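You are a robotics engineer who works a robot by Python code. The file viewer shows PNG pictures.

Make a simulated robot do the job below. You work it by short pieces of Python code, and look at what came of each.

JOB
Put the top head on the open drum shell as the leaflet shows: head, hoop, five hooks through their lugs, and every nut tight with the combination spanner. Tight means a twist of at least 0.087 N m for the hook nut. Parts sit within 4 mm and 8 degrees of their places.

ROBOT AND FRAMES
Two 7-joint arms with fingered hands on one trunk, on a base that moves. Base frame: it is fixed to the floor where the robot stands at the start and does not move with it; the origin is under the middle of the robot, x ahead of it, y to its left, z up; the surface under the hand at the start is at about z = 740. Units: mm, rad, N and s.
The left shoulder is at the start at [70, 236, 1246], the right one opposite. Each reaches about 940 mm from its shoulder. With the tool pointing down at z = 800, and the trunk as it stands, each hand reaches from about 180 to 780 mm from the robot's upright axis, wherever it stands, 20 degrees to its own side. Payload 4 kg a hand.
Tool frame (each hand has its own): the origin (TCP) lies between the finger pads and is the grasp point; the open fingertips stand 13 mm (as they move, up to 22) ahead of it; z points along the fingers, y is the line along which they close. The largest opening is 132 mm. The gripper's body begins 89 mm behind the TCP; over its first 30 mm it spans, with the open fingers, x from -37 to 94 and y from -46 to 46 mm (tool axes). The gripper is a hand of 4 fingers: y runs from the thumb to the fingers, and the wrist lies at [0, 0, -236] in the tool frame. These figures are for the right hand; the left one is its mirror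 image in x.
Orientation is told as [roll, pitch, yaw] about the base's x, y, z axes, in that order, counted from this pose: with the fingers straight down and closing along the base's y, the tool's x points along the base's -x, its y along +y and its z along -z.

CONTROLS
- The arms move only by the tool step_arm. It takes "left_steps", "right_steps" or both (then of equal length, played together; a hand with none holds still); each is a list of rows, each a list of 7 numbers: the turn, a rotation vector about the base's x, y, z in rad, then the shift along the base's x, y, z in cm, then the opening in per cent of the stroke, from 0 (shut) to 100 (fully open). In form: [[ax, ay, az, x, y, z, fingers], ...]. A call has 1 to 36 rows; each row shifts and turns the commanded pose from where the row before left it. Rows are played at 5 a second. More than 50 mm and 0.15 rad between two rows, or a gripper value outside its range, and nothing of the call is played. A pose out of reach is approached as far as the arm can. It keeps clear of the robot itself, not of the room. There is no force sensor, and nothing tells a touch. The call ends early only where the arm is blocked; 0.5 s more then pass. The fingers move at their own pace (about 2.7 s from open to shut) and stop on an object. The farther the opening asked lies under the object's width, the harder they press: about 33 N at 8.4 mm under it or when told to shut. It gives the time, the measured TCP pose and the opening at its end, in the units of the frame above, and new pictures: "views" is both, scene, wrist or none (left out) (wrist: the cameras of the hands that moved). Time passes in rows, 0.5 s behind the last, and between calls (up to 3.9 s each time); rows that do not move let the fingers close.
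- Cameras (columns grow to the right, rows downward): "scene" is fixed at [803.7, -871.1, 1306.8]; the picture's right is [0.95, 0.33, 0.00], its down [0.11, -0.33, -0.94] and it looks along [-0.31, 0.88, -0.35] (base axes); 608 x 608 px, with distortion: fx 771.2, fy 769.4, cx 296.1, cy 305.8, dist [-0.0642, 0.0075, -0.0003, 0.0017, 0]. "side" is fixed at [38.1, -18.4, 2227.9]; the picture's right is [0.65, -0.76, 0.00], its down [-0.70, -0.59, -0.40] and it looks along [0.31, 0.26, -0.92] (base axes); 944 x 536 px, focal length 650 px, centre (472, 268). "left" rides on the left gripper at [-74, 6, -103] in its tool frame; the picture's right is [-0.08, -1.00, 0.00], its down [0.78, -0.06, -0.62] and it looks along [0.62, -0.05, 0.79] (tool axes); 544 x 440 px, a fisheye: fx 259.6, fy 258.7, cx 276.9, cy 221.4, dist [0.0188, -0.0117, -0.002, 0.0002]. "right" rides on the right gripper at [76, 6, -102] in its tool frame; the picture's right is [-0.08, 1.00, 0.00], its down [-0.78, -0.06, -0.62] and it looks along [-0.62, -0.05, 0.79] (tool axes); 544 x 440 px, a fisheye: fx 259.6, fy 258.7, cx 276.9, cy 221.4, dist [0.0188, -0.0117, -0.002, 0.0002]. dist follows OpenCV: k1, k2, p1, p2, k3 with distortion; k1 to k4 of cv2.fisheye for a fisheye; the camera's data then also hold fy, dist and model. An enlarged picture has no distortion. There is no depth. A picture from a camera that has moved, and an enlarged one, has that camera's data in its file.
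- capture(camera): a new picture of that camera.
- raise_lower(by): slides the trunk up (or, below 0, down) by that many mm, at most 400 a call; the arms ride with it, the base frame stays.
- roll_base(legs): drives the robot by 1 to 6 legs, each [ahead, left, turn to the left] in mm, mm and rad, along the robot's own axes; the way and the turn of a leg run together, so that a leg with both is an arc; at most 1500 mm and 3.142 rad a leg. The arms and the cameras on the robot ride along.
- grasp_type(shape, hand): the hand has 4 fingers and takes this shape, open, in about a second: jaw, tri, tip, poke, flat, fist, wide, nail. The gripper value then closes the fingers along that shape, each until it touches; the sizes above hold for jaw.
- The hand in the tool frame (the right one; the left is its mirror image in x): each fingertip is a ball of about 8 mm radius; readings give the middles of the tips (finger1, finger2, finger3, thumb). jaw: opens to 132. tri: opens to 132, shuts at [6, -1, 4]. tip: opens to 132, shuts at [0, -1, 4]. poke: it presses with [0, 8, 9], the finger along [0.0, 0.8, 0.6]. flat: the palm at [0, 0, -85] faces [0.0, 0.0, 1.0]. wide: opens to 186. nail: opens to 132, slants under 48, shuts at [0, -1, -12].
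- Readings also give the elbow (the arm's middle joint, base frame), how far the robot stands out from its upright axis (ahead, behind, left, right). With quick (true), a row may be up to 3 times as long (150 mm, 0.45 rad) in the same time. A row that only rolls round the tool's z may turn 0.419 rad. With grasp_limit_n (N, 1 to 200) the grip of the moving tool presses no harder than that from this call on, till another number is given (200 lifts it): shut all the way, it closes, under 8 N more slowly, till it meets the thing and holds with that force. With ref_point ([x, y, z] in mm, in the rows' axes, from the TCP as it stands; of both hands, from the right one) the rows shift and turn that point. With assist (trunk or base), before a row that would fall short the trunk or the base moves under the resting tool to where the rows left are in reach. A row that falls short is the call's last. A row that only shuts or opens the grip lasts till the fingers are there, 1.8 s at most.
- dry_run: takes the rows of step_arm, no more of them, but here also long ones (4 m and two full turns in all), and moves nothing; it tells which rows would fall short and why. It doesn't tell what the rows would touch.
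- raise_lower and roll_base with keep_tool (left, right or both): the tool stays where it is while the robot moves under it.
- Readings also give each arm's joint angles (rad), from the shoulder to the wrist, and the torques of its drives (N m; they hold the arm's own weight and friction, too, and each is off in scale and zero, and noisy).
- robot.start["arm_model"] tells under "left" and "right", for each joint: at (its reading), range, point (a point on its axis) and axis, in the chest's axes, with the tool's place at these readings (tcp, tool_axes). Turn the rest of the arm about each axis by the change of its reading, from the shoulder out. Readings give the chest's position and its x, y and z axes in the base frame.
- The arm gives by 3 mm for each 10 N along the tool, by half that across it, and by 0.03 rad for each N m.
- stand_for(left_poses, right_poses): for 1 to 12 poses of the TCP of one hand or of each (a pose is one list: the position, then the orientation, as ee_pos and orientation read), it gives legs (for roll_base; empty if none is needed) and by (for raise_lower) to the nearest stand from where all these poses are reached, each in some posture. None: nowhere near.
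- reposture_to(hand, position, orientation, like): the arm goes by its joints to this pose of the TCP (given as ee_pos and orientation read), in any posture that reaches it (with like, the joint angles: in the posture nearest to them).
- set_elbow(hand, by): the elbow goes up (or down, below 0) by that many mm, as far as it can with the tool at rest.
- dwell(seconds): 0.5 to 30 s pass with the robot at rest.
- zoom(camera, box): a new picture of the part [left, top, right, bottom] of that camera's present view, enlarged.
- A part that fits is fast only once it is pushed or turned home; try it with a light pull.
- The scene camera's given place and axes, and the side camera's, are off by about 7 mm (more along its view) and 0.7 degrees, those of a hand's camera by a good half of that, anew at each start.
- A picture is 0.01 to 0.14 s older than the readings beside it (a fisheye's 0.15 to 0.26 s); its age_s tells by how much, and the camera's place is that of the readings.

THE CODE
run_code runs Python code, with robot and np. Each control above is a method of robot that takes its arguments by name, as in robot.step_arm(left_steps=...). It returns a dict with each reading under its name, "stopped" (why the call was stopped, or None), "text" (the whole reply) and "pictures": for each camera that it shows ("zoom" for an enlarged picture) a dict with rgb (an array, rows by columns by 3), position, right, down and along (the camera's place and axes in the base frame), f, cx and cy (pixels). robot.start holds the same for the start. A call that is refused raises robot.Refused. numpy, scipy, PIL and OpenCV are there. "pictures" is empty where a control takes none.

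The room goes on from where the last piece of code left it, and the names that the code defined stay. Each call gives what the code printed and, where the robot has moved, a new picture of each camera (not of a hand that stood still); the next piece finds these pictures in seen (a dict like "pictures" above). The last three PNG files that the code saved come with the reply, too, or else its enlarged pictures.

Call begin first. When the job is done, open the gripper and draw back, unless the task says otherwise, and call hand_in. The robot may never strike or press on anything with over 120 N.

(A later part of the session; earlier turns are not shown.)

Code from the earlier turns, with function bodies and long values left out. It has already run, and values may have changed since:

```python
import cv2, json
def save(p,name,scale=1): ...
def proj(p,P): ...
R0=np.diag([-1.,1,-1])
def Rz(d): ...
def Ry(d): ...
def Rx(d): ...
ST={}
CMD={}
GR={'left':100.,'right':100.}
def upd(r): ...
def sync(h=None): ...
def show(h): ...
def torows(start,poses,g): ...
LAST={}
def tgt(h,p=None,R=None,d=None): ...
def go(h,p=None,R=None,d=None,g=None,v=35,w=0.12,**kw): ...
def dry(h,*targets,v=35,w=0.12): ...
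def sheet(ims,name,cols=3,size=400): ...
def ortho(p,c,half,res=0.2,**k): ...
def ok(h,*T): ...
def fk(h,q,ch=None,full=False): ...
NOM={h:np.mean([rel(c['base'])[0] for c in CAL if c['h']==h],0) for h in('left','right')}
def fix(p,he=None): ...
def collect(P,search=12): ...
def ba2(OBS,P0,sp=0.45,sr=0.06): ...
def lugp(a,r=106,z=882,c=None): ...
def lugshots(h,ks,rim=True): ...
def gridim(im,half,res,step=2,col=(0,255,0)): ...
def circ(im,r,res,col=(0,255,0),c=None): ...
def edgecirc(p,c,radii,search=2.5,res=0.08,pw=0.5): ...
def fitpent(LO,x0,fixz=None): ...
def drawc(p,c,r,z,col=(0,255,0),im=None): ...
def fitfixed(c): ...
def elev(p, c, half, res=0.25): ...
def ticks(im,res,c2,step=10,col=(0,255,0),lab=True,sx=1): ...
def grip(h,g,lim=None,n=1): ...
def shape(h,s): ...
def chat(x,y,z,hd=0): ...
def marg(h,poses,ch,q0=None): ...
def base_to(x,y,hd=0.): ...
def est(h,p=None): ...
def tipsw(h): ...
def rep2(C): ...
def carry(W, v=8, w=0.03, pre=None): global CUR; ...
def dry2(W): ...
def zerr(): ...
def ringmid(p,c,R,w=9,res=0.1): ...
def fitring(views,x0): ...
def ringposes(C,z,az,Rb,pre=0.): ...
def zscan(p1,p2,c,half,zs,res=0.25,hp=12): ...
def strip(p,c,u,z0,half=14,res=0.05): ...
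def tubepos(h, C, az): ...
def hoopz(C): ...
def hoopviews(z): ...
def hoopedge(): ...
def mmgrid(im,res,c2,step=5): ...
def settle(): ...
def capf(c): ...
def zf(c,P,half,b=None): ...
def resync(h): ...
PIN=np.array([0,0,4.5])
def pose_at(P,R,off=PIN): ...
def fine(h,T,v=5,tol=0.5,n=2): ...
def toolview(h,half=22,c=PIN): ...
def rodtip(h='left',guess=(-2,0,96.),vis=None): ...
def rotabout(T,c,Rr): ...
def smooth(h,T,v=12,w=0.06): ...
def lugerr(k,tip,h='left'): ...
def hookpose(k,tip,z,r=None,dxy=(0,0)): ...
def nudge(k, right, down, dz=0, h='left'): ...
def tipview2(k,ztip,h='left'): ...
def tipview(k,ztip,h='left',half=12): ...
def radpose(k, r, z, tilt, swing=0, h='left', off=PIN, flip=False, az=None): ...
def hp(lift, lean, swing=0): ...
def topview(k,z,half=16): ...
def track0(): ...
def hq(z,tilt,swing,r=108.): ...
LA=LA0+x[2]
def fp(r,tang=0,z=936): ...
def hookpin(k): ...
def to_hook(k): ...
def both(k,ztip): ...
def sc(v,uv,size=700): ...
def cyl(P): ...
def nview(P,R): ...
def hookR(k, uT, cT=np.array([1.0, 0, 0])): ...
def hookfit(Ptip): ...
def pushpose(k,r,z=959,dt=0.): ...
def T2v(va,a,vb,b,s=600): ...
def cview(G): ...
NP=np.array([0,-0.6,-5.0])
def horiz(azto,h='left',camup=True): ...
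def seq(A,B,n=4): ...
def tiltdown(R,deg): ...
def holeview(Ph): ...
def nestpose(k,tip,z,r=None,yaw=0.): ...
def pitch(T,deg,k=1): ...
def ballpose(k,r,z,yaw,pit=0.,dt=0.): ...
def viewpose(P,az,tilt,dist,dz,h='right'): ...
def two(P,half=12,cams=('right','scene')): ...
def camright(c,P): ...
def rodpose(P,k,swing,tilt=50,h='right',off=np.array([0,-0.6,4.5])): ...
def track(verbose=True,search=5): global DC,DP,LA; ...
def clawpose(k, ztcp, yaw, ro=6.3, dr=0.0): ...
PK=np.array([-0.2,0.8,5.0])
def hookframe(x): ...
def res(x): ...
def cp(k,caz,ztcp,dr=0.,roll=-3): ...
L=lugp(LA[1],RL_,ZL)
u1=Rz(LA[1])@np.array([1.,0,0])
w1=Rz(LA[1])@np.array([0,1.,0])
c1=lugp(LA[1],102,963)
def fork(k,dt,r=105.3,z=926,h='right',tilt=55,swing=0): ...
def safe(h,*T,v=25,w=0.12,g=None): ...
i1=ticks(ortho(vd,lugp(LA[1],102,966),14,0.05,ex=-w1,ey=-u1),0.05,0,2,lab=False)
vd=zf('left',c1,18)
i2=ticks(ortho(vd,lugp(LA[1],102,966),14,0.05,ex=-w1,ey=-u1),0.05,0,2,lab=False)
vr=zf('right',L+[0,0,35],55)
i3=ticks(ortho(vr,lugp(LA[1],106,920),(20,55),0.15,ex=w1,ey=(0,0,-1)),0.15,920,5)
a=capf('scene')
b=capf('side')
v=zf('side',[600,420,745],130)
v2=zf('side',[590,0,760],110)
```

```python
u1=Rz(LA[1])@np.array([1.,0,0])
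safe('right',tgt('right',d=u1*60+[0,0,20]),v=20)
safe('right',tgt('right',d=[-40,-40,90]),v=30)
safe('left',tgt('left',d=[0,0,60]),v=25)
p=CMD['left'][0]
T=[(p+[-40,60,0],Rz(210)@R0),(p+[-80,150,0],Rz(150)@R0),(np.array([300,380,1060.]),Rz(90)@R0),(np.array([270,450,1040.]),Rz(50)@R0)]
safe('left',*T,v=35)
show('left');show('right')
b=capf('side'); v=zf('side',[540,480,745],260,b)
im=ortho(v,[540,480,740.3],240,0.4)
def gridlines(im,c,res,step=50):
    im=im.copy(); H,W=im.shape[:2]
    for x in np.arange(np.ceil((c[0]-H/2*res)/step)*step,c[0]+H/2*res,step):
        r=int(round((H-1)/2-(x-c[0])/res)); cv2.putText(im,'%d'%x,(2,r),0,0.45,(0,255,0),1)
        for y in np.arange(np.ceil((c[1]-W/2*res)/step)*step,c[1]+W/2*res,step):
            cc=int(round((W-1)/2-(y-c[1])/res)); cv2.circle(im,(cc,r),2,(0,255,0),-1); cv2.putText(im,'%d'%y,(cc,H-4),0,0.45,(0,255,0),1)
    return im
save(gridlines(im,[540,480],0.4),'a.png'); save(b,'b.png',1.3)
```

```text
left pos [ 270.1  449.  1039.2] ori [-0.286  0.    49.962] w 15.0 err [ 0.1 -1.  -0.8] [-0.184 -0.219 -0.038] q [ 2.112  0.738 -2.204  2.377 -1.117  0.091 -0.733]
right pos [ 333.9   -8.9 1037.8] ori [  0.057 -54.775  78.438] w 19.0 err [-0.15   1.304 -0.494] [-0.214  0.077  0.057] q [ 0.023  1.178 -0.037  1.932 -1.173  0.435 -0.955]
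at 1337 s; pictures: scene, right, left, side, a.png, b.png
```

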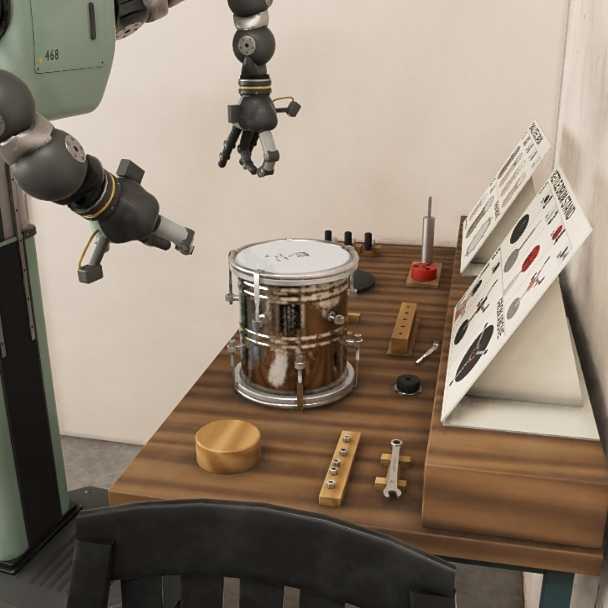

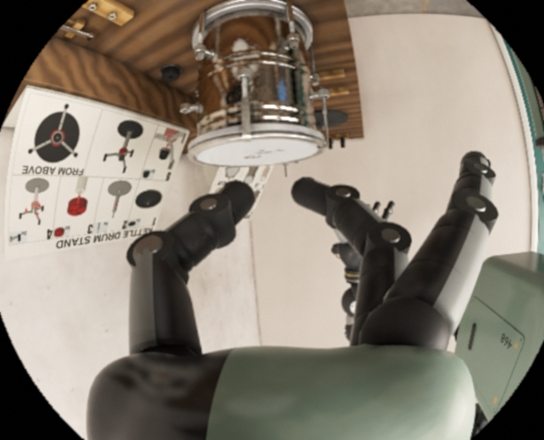

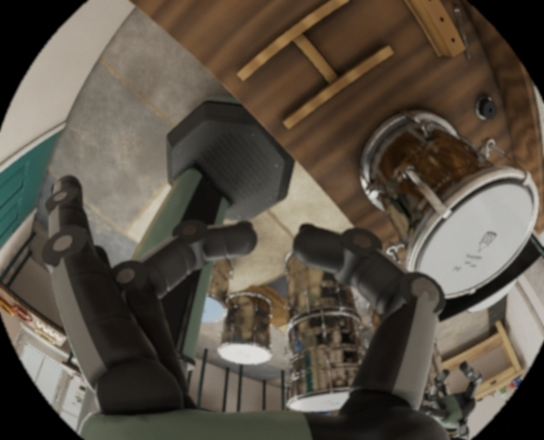

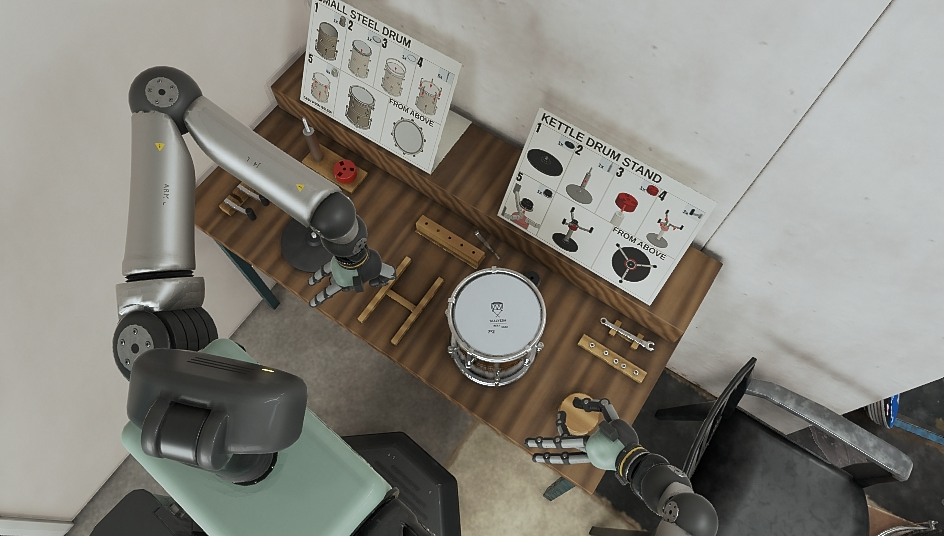

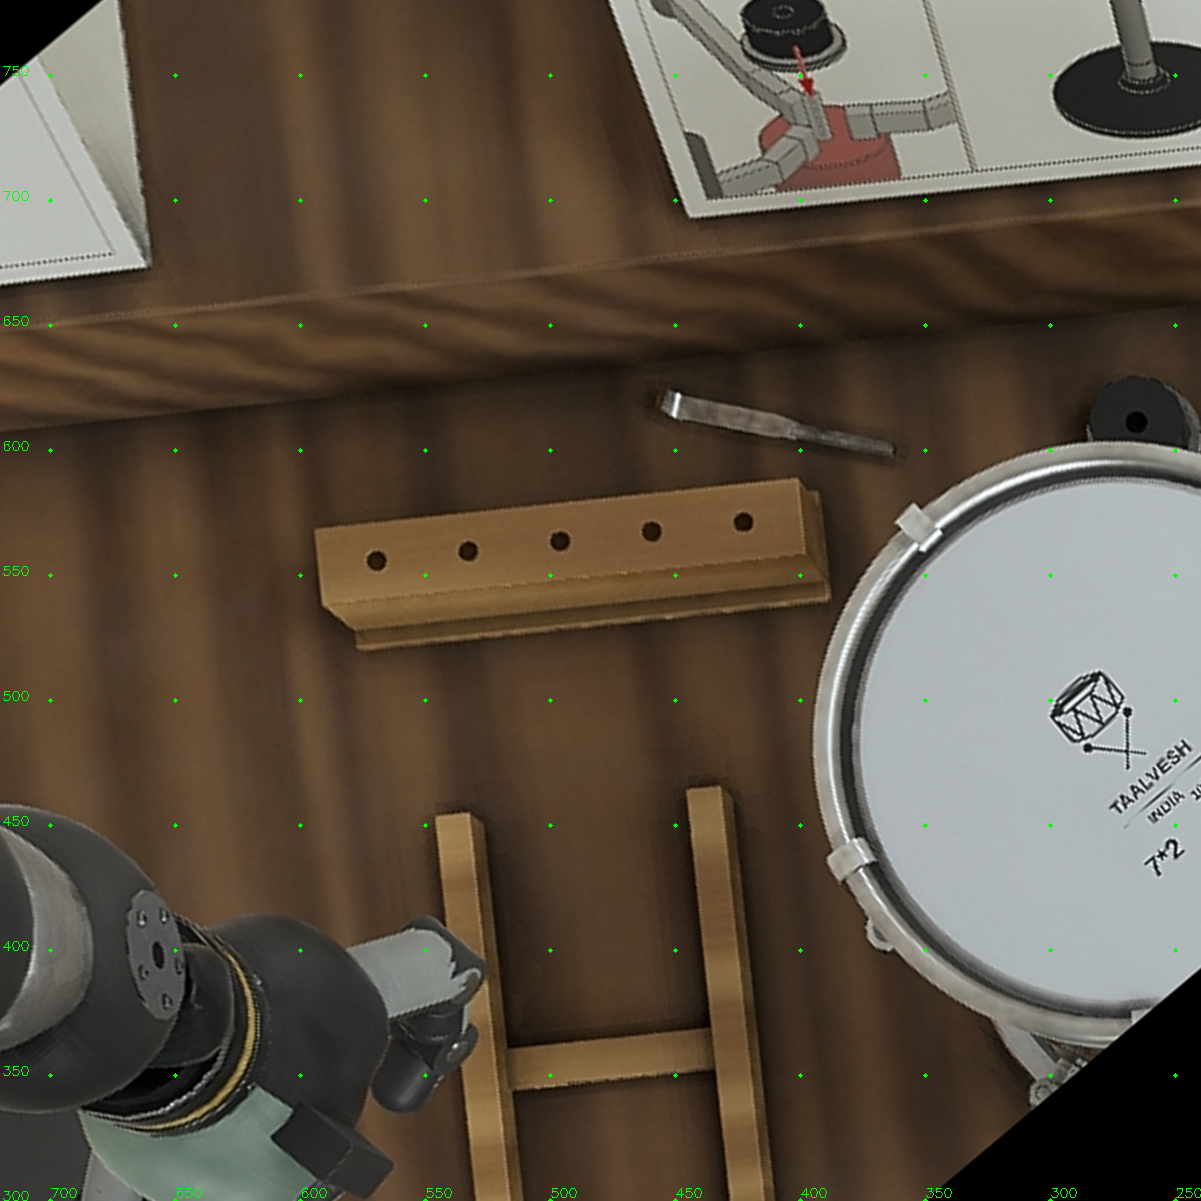

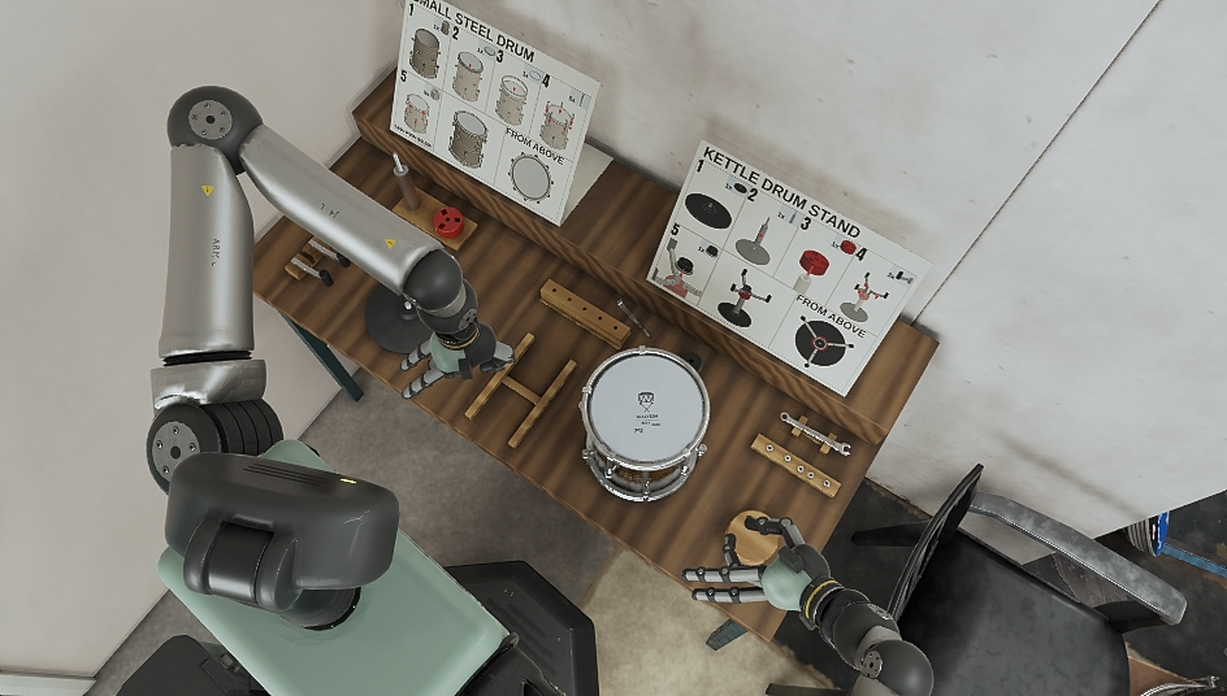

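```python
shape('left','poke'); print(np.array(ST['left_fingertips']), ST['left_grip_width'])
def thumbpose(P,yaw,tilt=12):
    R=Rz(yaw)@Ry(tilt)@R0
    return pose_at(P,R,PK)
HT=np.array([598.0,362.3,743.2]); hd=np.array([0.2,0.98,0]); Pp=HT+55*hd
T=thumbpose([Pp[0],Pp[1],800],168)
print(T)
safe('left',(np.array([380,470,1040.]),Rz(110)@R0),(np.array([520,450,980.]),T[1]),(T[0]+[-15,0,80],T[1]),v=30)
print(ok('left',T,thumbpose([Pp[0],Pp[1],751],168),thumbpose([582,376.6,751],152)))
show('left'); print(np.array(ST['left_fingertips']))
v=zf('scene',CMD['left'][0]+[0,0,20],170); sheet([v,zf('left',Pp,70)],'a.png',2,750)
```

```text
[[-22.7   9.7 -29.2]
 [  0.4   9.3 -30.7]
 [ 23.2   9.9 -32.3]
 [  0.    3.6   4. ]] 0.0
(array([608.341, 417.158, 804.932]), array([[ 0.957, -0.208,  0.203],
       [-0.203, -0.978, -0.043],
       [ 0.208,  0.   , -0.978]]))
True
left pos [593.2 414.8 883. ] ori [ -0.172  11.402 168.163] w 0.0 err [-0.141 -2.358 -1.932] [0.288 0.55  0.198] q [ 1.52   0.264 -2.107  0.977 -0.908  0.136  0.618]
[[-23.1  10.  -33.1]
 [  0.   11.  -33.6]
 [ 23.2  10.7 -32.9]
 [ -0.1   0.8   4.2]]
at 1345 s; pictures: scene, left, side, a.png
```

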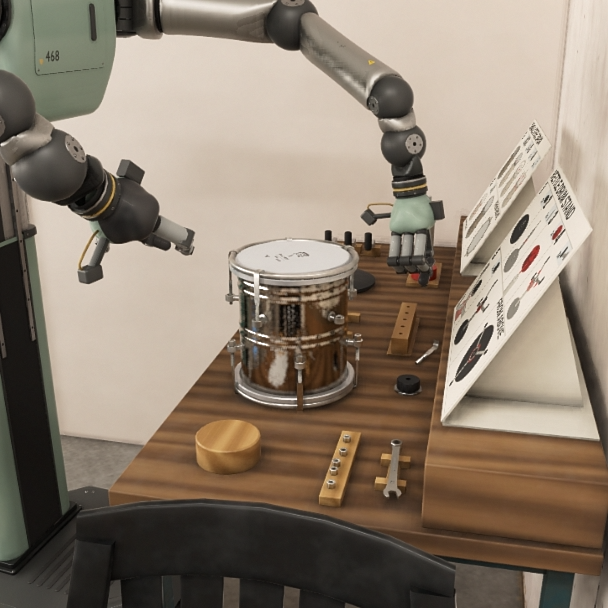

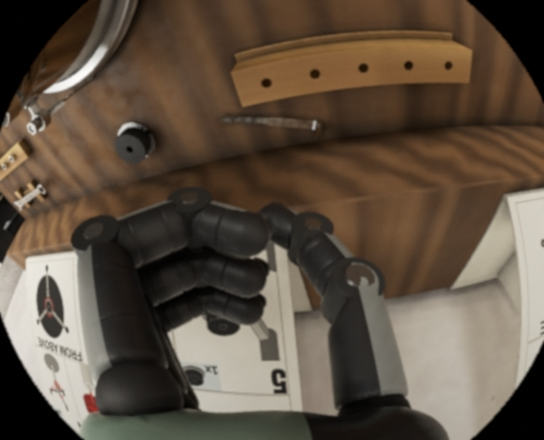

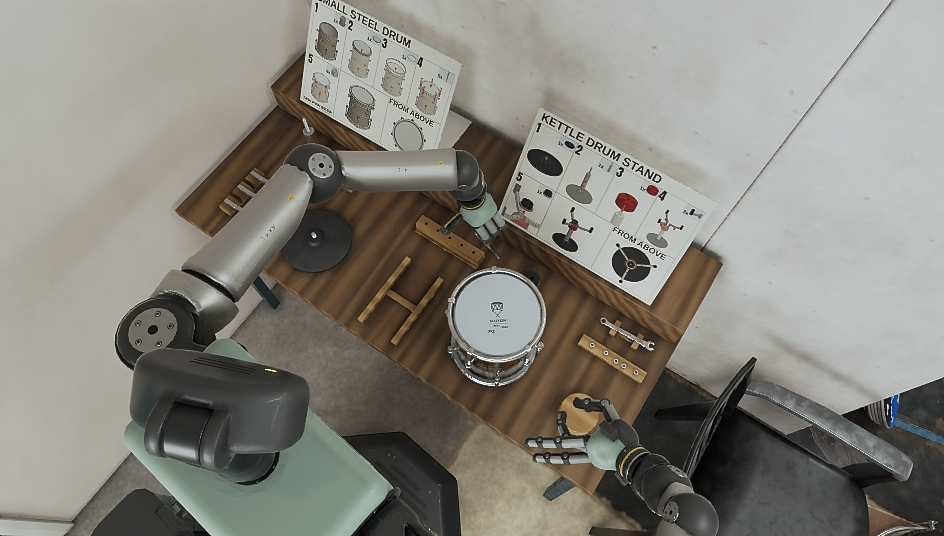

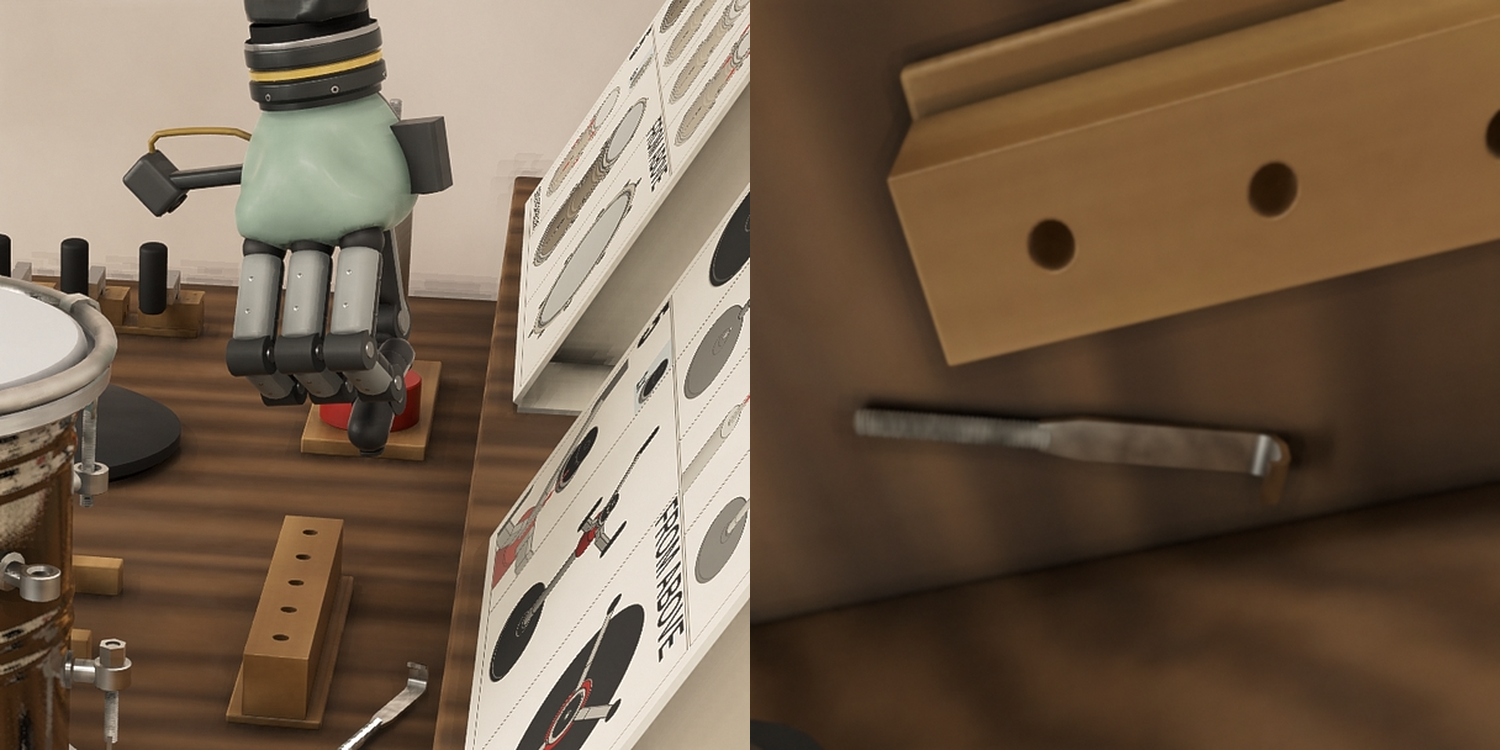

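```python
def thumbpose(P,yaw,tilt=6,roll=6):
    R=Rz(yaw)@Ry(tilt)@Rx(roll)@R0
    return pose_at(P,R,np.array([-0.1,0.8,4.4]))
Pp=HT+49*hd
T=thumbpose([Pp[0],Pp[1],790],178); print(T[1][:,1])
safe('left',(T[0]+[-4,0,30],T[1]),T,v=15)
print(fine('left',thumbpose([Pp[0],Pp[1],762],178),v=5))
print(tipsw('left'))
v=zf('scene',Pp+[0,0,45],90); vl=zf('left',Pp,60)
def mark(v,pts,col=(0,255,0),r=3):
    im=v['rgb'].copy()
    for uv in proj(v,pts): cv2.circle(im,(int(round(uv[0]*16)),int(round(uv[1]*16))),r*16,col,1,cv2.LINE_AA,4)
    return im
sheet([mark(v,[Pp,HT]),mark(vl,[Pp,HT])],'a.png',2,750)
```

```text
[-0.046 -0.994  0.104]
[-6.122 -3.136 25.417]
[[574.678 402.716 823.06 ]
 [597.554 401.166 826.081]
 [620.701 400.775 827.788]
 [601.669 407.202 787.616]]
at 1352 s; pictures: scene, left, side, a.png
```

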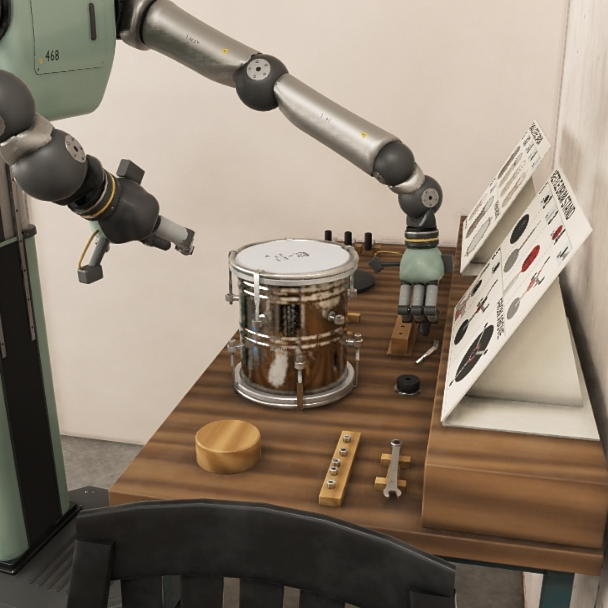

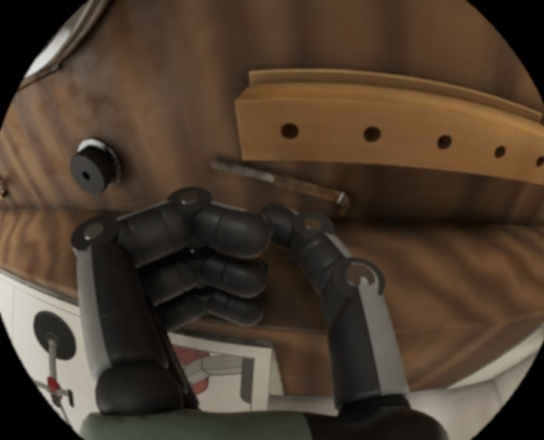

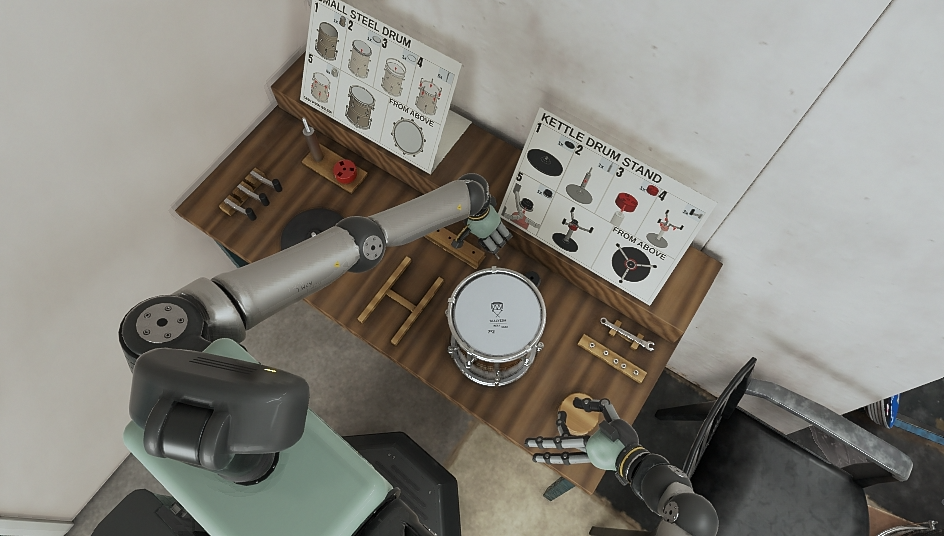

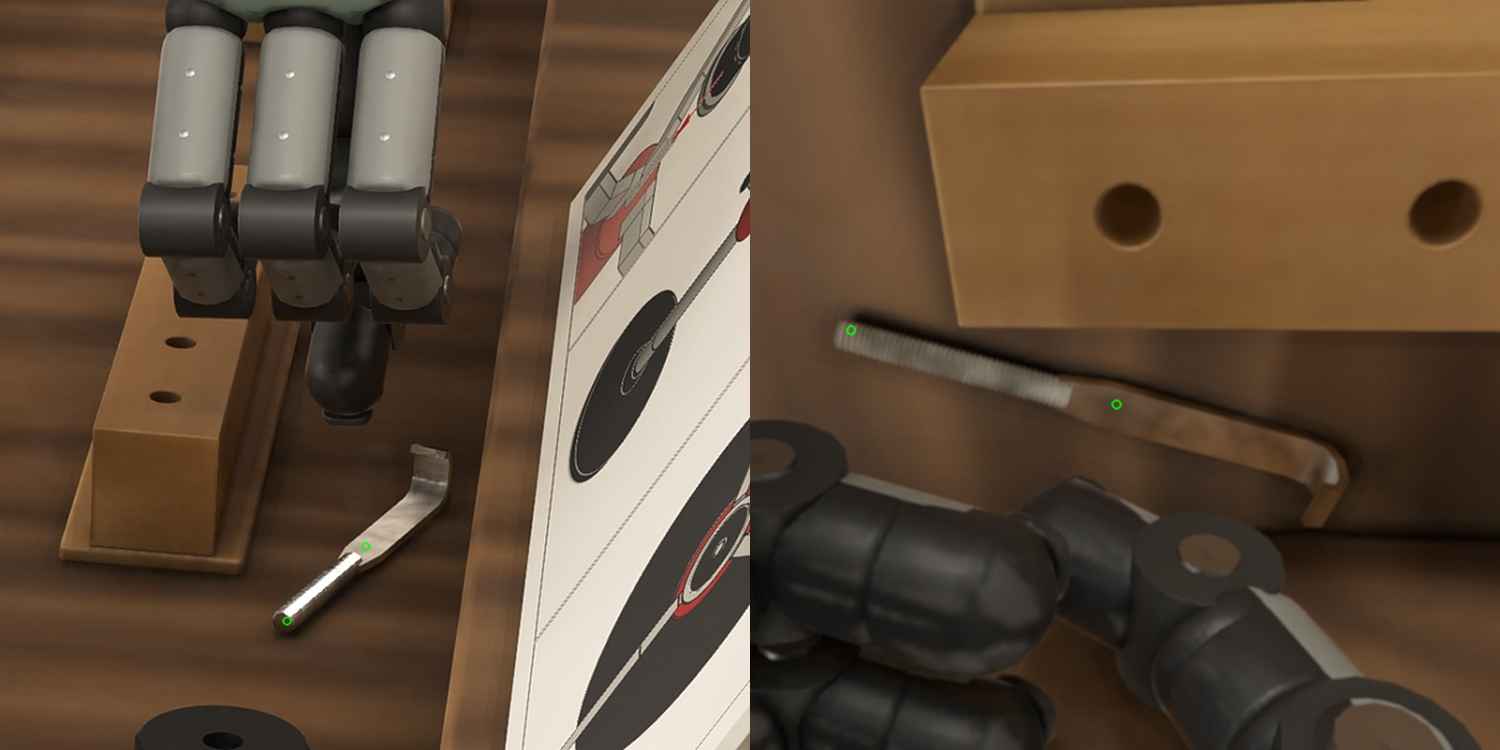

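```python
print(LAST['r']['text'])
sync('left'); safe('left',tgt('left',d=[-20,0,60]),v=15); show('left')
r=upd(robot.raise_lower(by=-120,keep_tool='both')); print(r['text'][:600]); print(ST['chest position'], ST['trunk travel left (down, up)'], ST['stands out'])
```

```text
time_s: 1351.1
left_ee_pos: [601.4, 408.6, 791.8]
left_orientation: [0.106, 0.107, 3.115]
left_grip_width: 0.0
left_shape: poke
left_fingertips: [[-23.1, 10.0, -33.1], [0.0, 11.0, -33.6], [23.2, 10.7, -32.9], [-0.1, 0.8, 4.2]]
left_joint angles: [1.243, -0.047, -2.517, 0.276, -0.632, 0.691, 0.867]
left_joint torques: [23.74, -0.32, 1.61, -5.74, 0.04, 0.09, -0.25]
left_elbow: [278.4, 450.2, 1212.8]
left hand out of reach, approached as far as the arm can: row 1 (row 1: joint 3 at its end (1 is at the shoulder); short by 3.0 mm and 0.0 rad)
right_ee_pos: [335.5, -10.0, 1037.1]
right_orientation: [0.003, -0.957, 1.369]
right_grip_width: 19.0
right_shape: tip
right_fingertips: [[22.6, 103.2, -11.9], [0.2, 17.0, 5.2], [-22.4, 102.0, -11.9], [-0.5, -19.5, 2.6]]
right_joint angles: [0.017, 1.18, -0.03, 1.939, -1.171, 0.435, -0.949]
right_joint torques: [8.69, 13.64, 7.89, 1.97, 1.21, 0.79, -0.1]
right_elbow: [-7.4, -302.4, 1216.6]
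left joints allow a turn about the tool's z of: [3.84, -2.094]
trunk travel left (down, up): [-828.0, 112.0]
robot x, y, heading: [-113.0, 250.7, -0.001]
stands out: [749.0, 288.0, 299.0, 636.0]
chest position: [-104.8, 250.1, 1347.8]
chest axes: [[1.0, -0.001, -0.0035], [0.001, 1.0, 0.0015], [0.0035, -0.0015, 1.0]]
left pos [580.2 408.7 851.2] ori [  6.073   6.131 178.591] w 0.0 err [-1.1  0.1 -0.6] [-0.003 -0.115  0.115] q [ 1.415  0.227 -2.033  0.801 -0.942  0.239  0.667]
time_s: 1355.5
left_ee_pos: [577.8, 409.7, 853.0]
left_orientation: [0.106, 0.107, 3.115]
left_grip_width: 0.0
left_shape: poke
left_fingertips: [[-23.1, 10.0, -33.1], [0.0, 11.0, -33.6], [23.2, 10.7, -32.9], [-0.1, 0.8, 4.2]]
left_joint angles: [1.634, 0.332, -1.97, 1.042, -1.11, 0.248, 0.742]
left_joint torques: [23.3, -0.3, 7.0, -2.44, 0.25, 0.27, -0.24]
left_elbow: [297.6, 573.4, 1236.0]
right_ee_pos: [334.9, -10.6, 1039.2]
right_orientation: [0.003, -0.957, 1.369]
right_grip_width: 19.0
right_shape: tip
right_fingertips: [[22.6, 103.2, -11.9], [0.2, 17.0, 5.2], [-22.4, 102.0, -11.9], [-0.
[-106.0, 251.5, 1228.5] [-708.0, 232.0] [727.0, 288.0, 403.0, 648.0]
at 1355 s; pictures: scene, left, side
```

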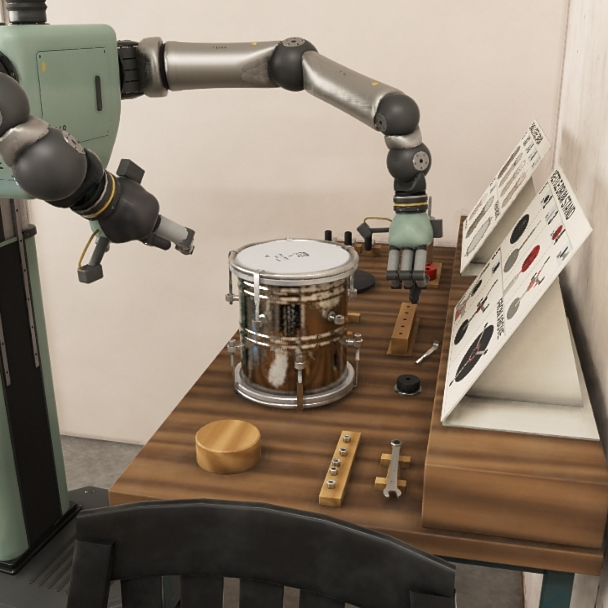

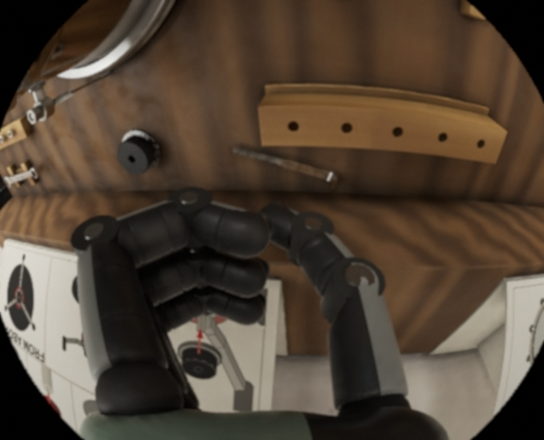

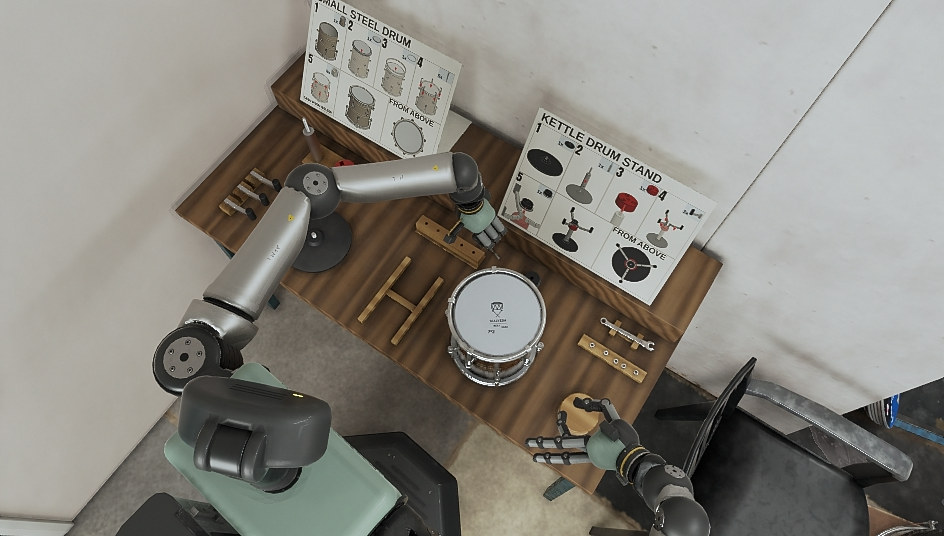

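```python
def play(paths,views='none',**kw):
    n=len(list(paths.values())[0]); r=None
    for i in range(0,n,36):
        args={}
        for h,P in paths.items(): args[h+'_steps']=torows(CMD[h],P[i:i+36],GR[h])
        r=upd(robot.step_arm(views=views,**args,**kw)); LAST['r']=r
        for h,P in paths.items():
            b=P[i:i+36][-1]; CMD[h]=(np.array(b[0],float),b[1])
            if len(b)>2: GR[h]=b[2]
        bad=[(k,v) for k,v in r.items() if 'reach' in k or 'short' in k]
        if r['stopped'] or bad:
            print('STOPPED',r['stopped'],bad)
            for h in paths: show(h); sync(h)
            raise RuntimeError('stopped')
    return r
r=upd(robot.roll_base(legs=[[55,0,0]],keep_tool='both')); print(r['stopped'],ST['robot x, y, heading'],ST['chest position']); resync('left'); resync('right')
T=thumbpose([Pp[0],Pp[1],790],178)
print(dry('left',T,thumbpose([Pp[0],Pp[1],751],178),thumbpose([586,368,751],160)))
safe('left',(T[0]+[-4,0,30],T[1]),T,v=15)
print(fine('left',thumbpose([Pp[0],Pp[1],762],178),v=5))
print(tipsw('left')); show('left')
v=zf('scene',Pp+[0,0,45],90); vl=zf('left',Pp,60)
sheet([mark(v,[Pp,HT]),mark(vl,[Pp,HT])],'a.png',2,750)
```

```text
None [-54.4, 251.1, -0.003] [-52.0, 250.7, 1228.0]
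every row is in reach
left fingertips at the last pose, as now bent (base frame): [[561.0, 372.0, 786.0], [583.0, 364.0, 788.0], [604.0, 356.0, 790.0], [589.0, 369.0, 750.0]]
[ 0.897  0.348 -0.573]
[[581.702 406.398 797.11 ]
 [604.568 404.617 800.083]
 [627.713 403.996 801.745]
 [608.668 410.692 761.623]]
left pos [608.4 412.7 765.9] ori [  5.959   5.901 177.903] w 0.0 err [ 0.905  1.113 -0.379] [ 0.045  0.097 -0.092] q [ 1.482  0.361 -1.962  1.07  -1.005  0.133  0.73 ]
at 1364 s; pictures: scene, left, side, a.png
```

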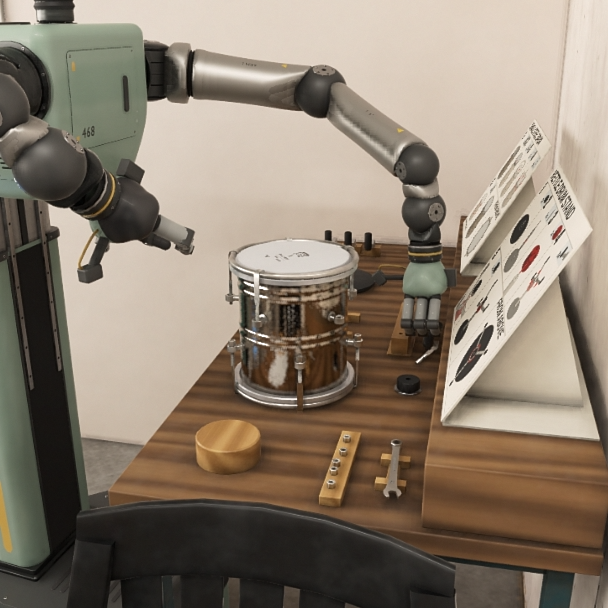

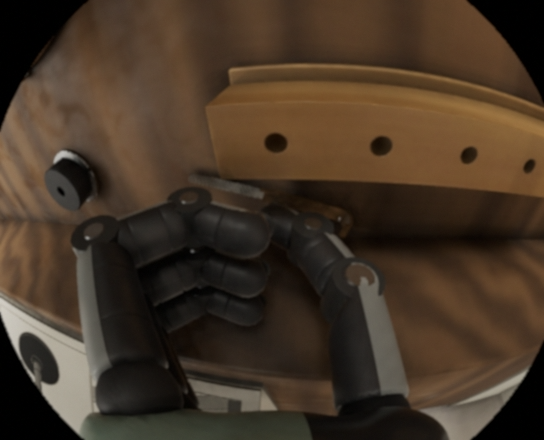

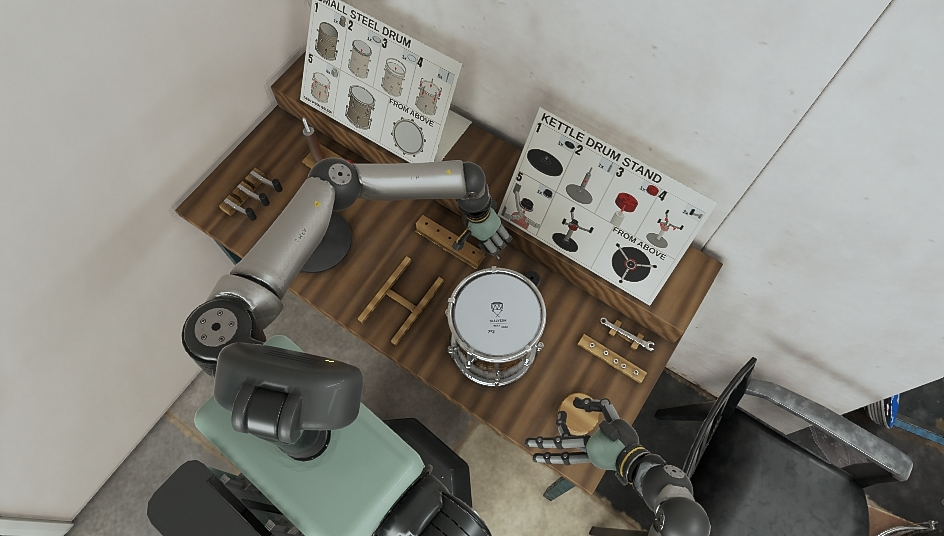

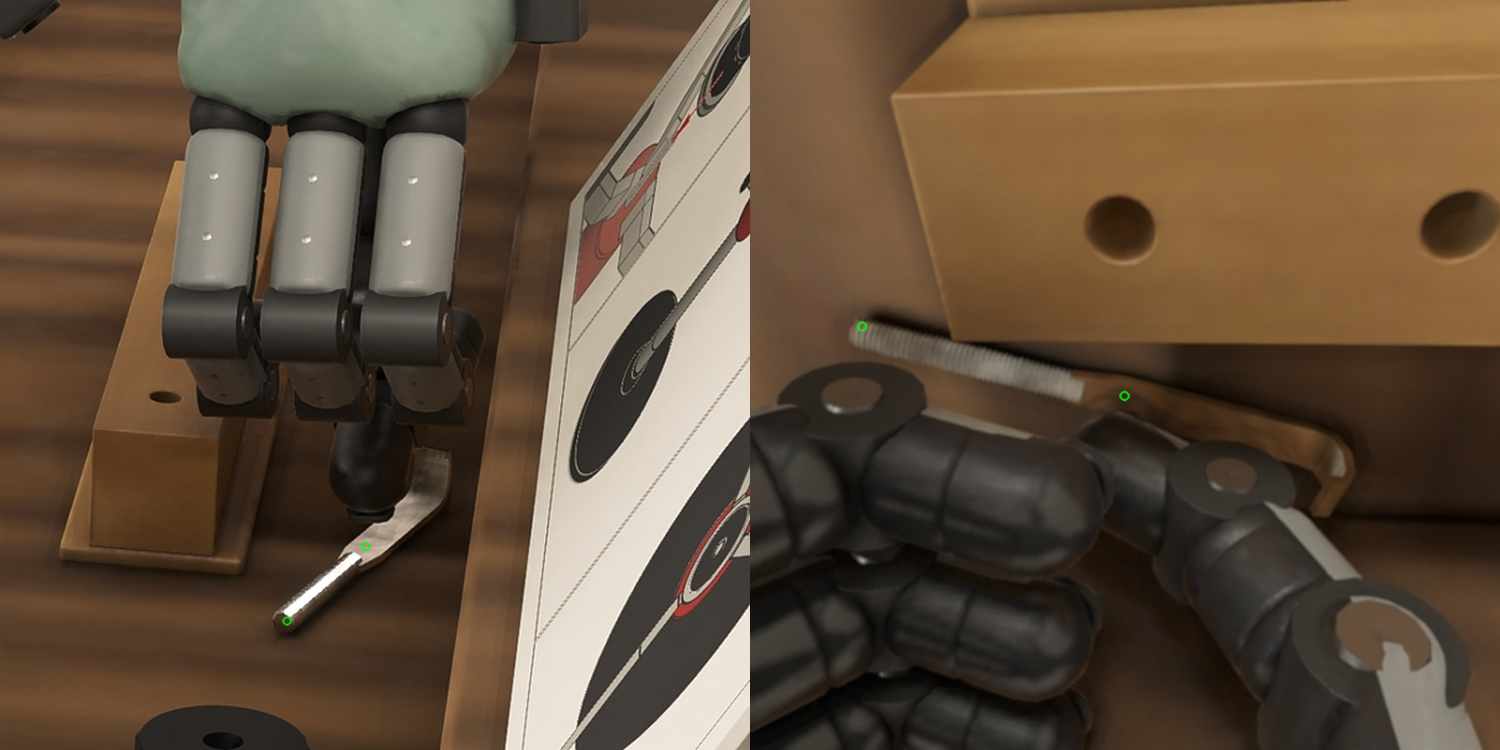

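```python
P0=Pp+[0.7,1.0,0]
for z in [755,753.5,752]:
    go('left',*thumbpose([P0[0],P0[1],z],178),v=3); settle(); print(z,tipsw('left')[3],np.array(ST['left_fingertips'])[3],ST['left_joint torques'])
i1=zf('scene',Pp+[0,0,15],55)
go('left',d=[-2.5,-12,0],v=3); settle(); print(tipsw('left')[3],np.array(ST['left_fingertips'])[3])
i2=zf('scene',Pp+[0,0,15],55)
sheet([mark(i1,[Pp,HT]),mark(i2,[Pp,HT])],'a.png',2,750)
```

```text
755 [608.118 411.042 754.523] [-0.1  0.8  4.2] [23.42, 0.81, 7.1, -1.4, 0.1, 0.26, -0.21]
753.5 [608.168 411.192 754.273] [-0.1  0.8  4.2] [23.04, -0.1, 7.1, -1.32, 0.09, 0.2, -0.25]
752 [607.671 411.02  755.115] [-0.3  0.6  2.6] [21.44, 0.0, 6.53, -0.99, 0.13, 0.34, -0.18]
[606.797 400.872 755.048] [0.  0.5 3.8]
at 1370 s; pictures: scene, left, side, a.png
```

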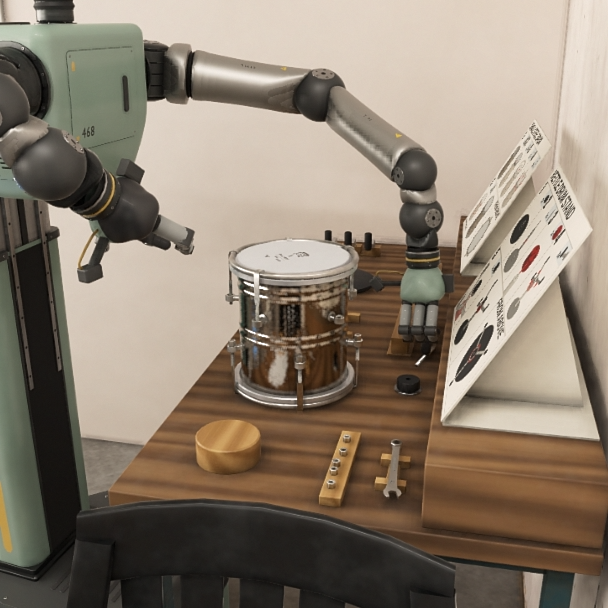

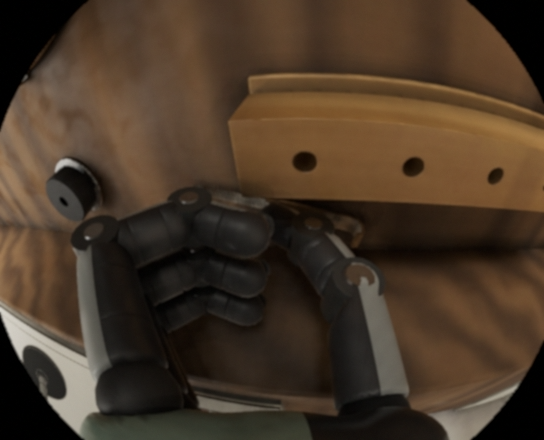

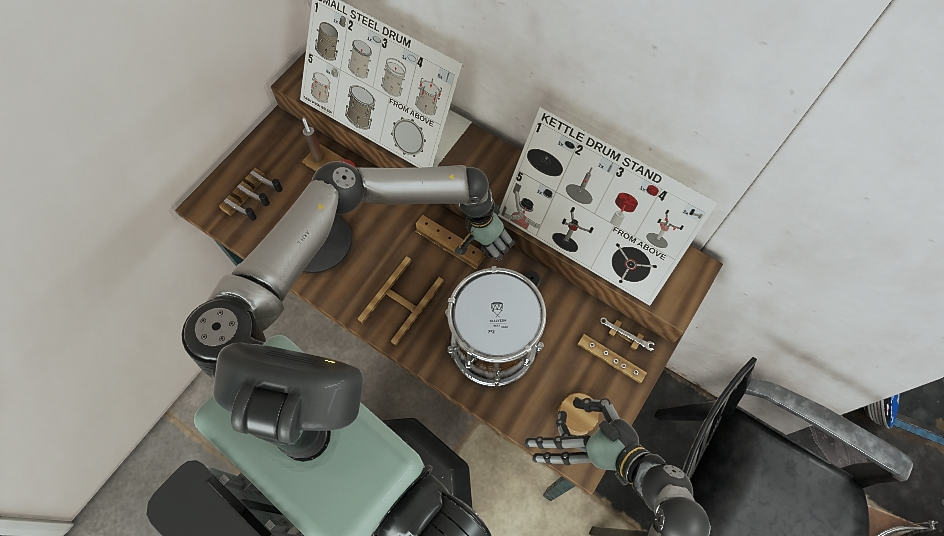

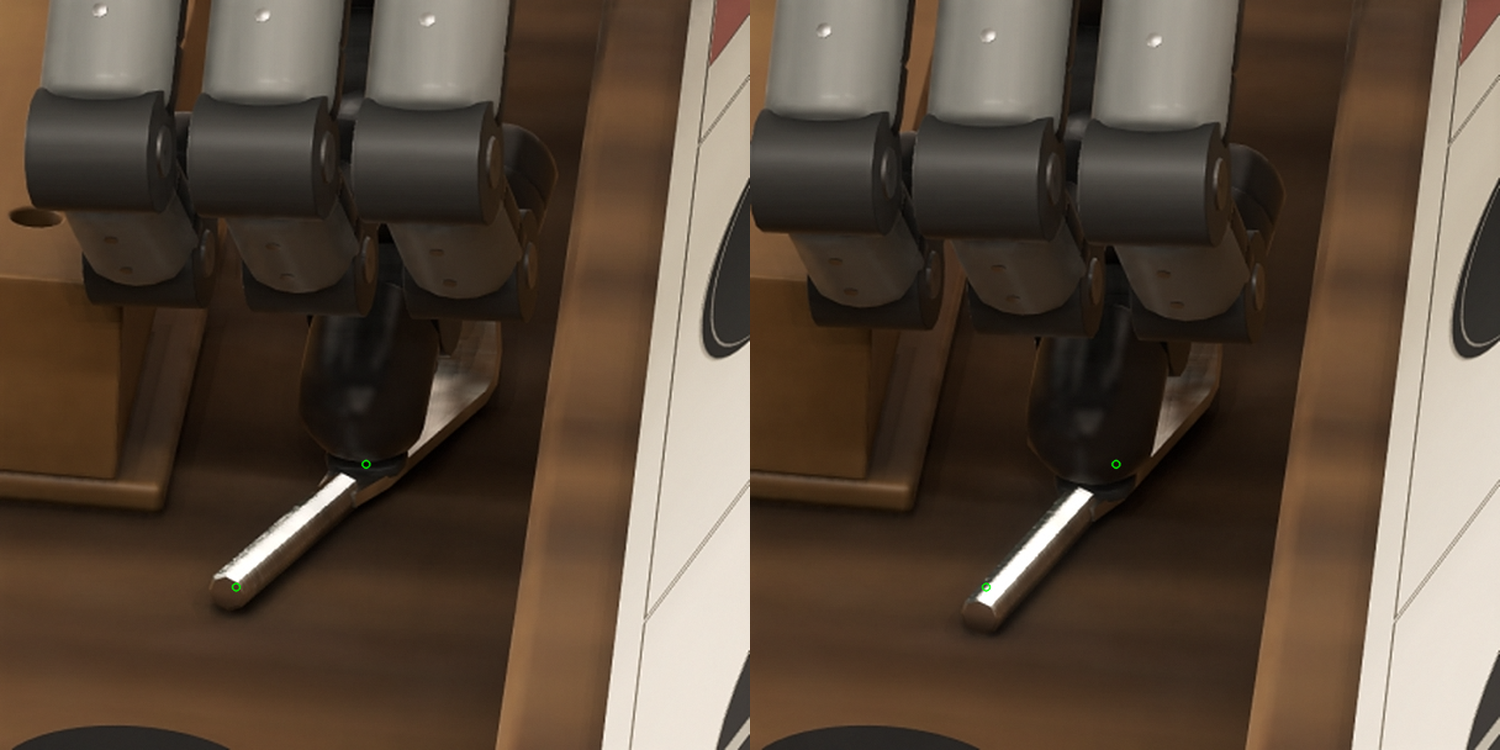

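```python
ims=[]
for P,yaw in [((601.5,388),172),((594,377),164),((586,366),158)]:
    go('left',*thumbpose([P[0],P[1],752],yaw),v=3,w=0.04); settle(); print(tipsw('left')[3],np.array(ST['left_fingertips'])[3])
    ims.append(mark(zf('scene',[592,375,755],55),[Pp,HT,[563.4,325.6,743]]))
sheet(ims,'a.png',3,600)
```

```text
[602.999 389.364 754.893] [ 0.  -0.6  2.5]
[596.045 378.049 753.987] [-0.5 -0.2  3.9]
[587.707 367.102 754.057] [-0.5 -0.2  3.9]
at 1376 s; pictures: scene, left, side, a.png
```

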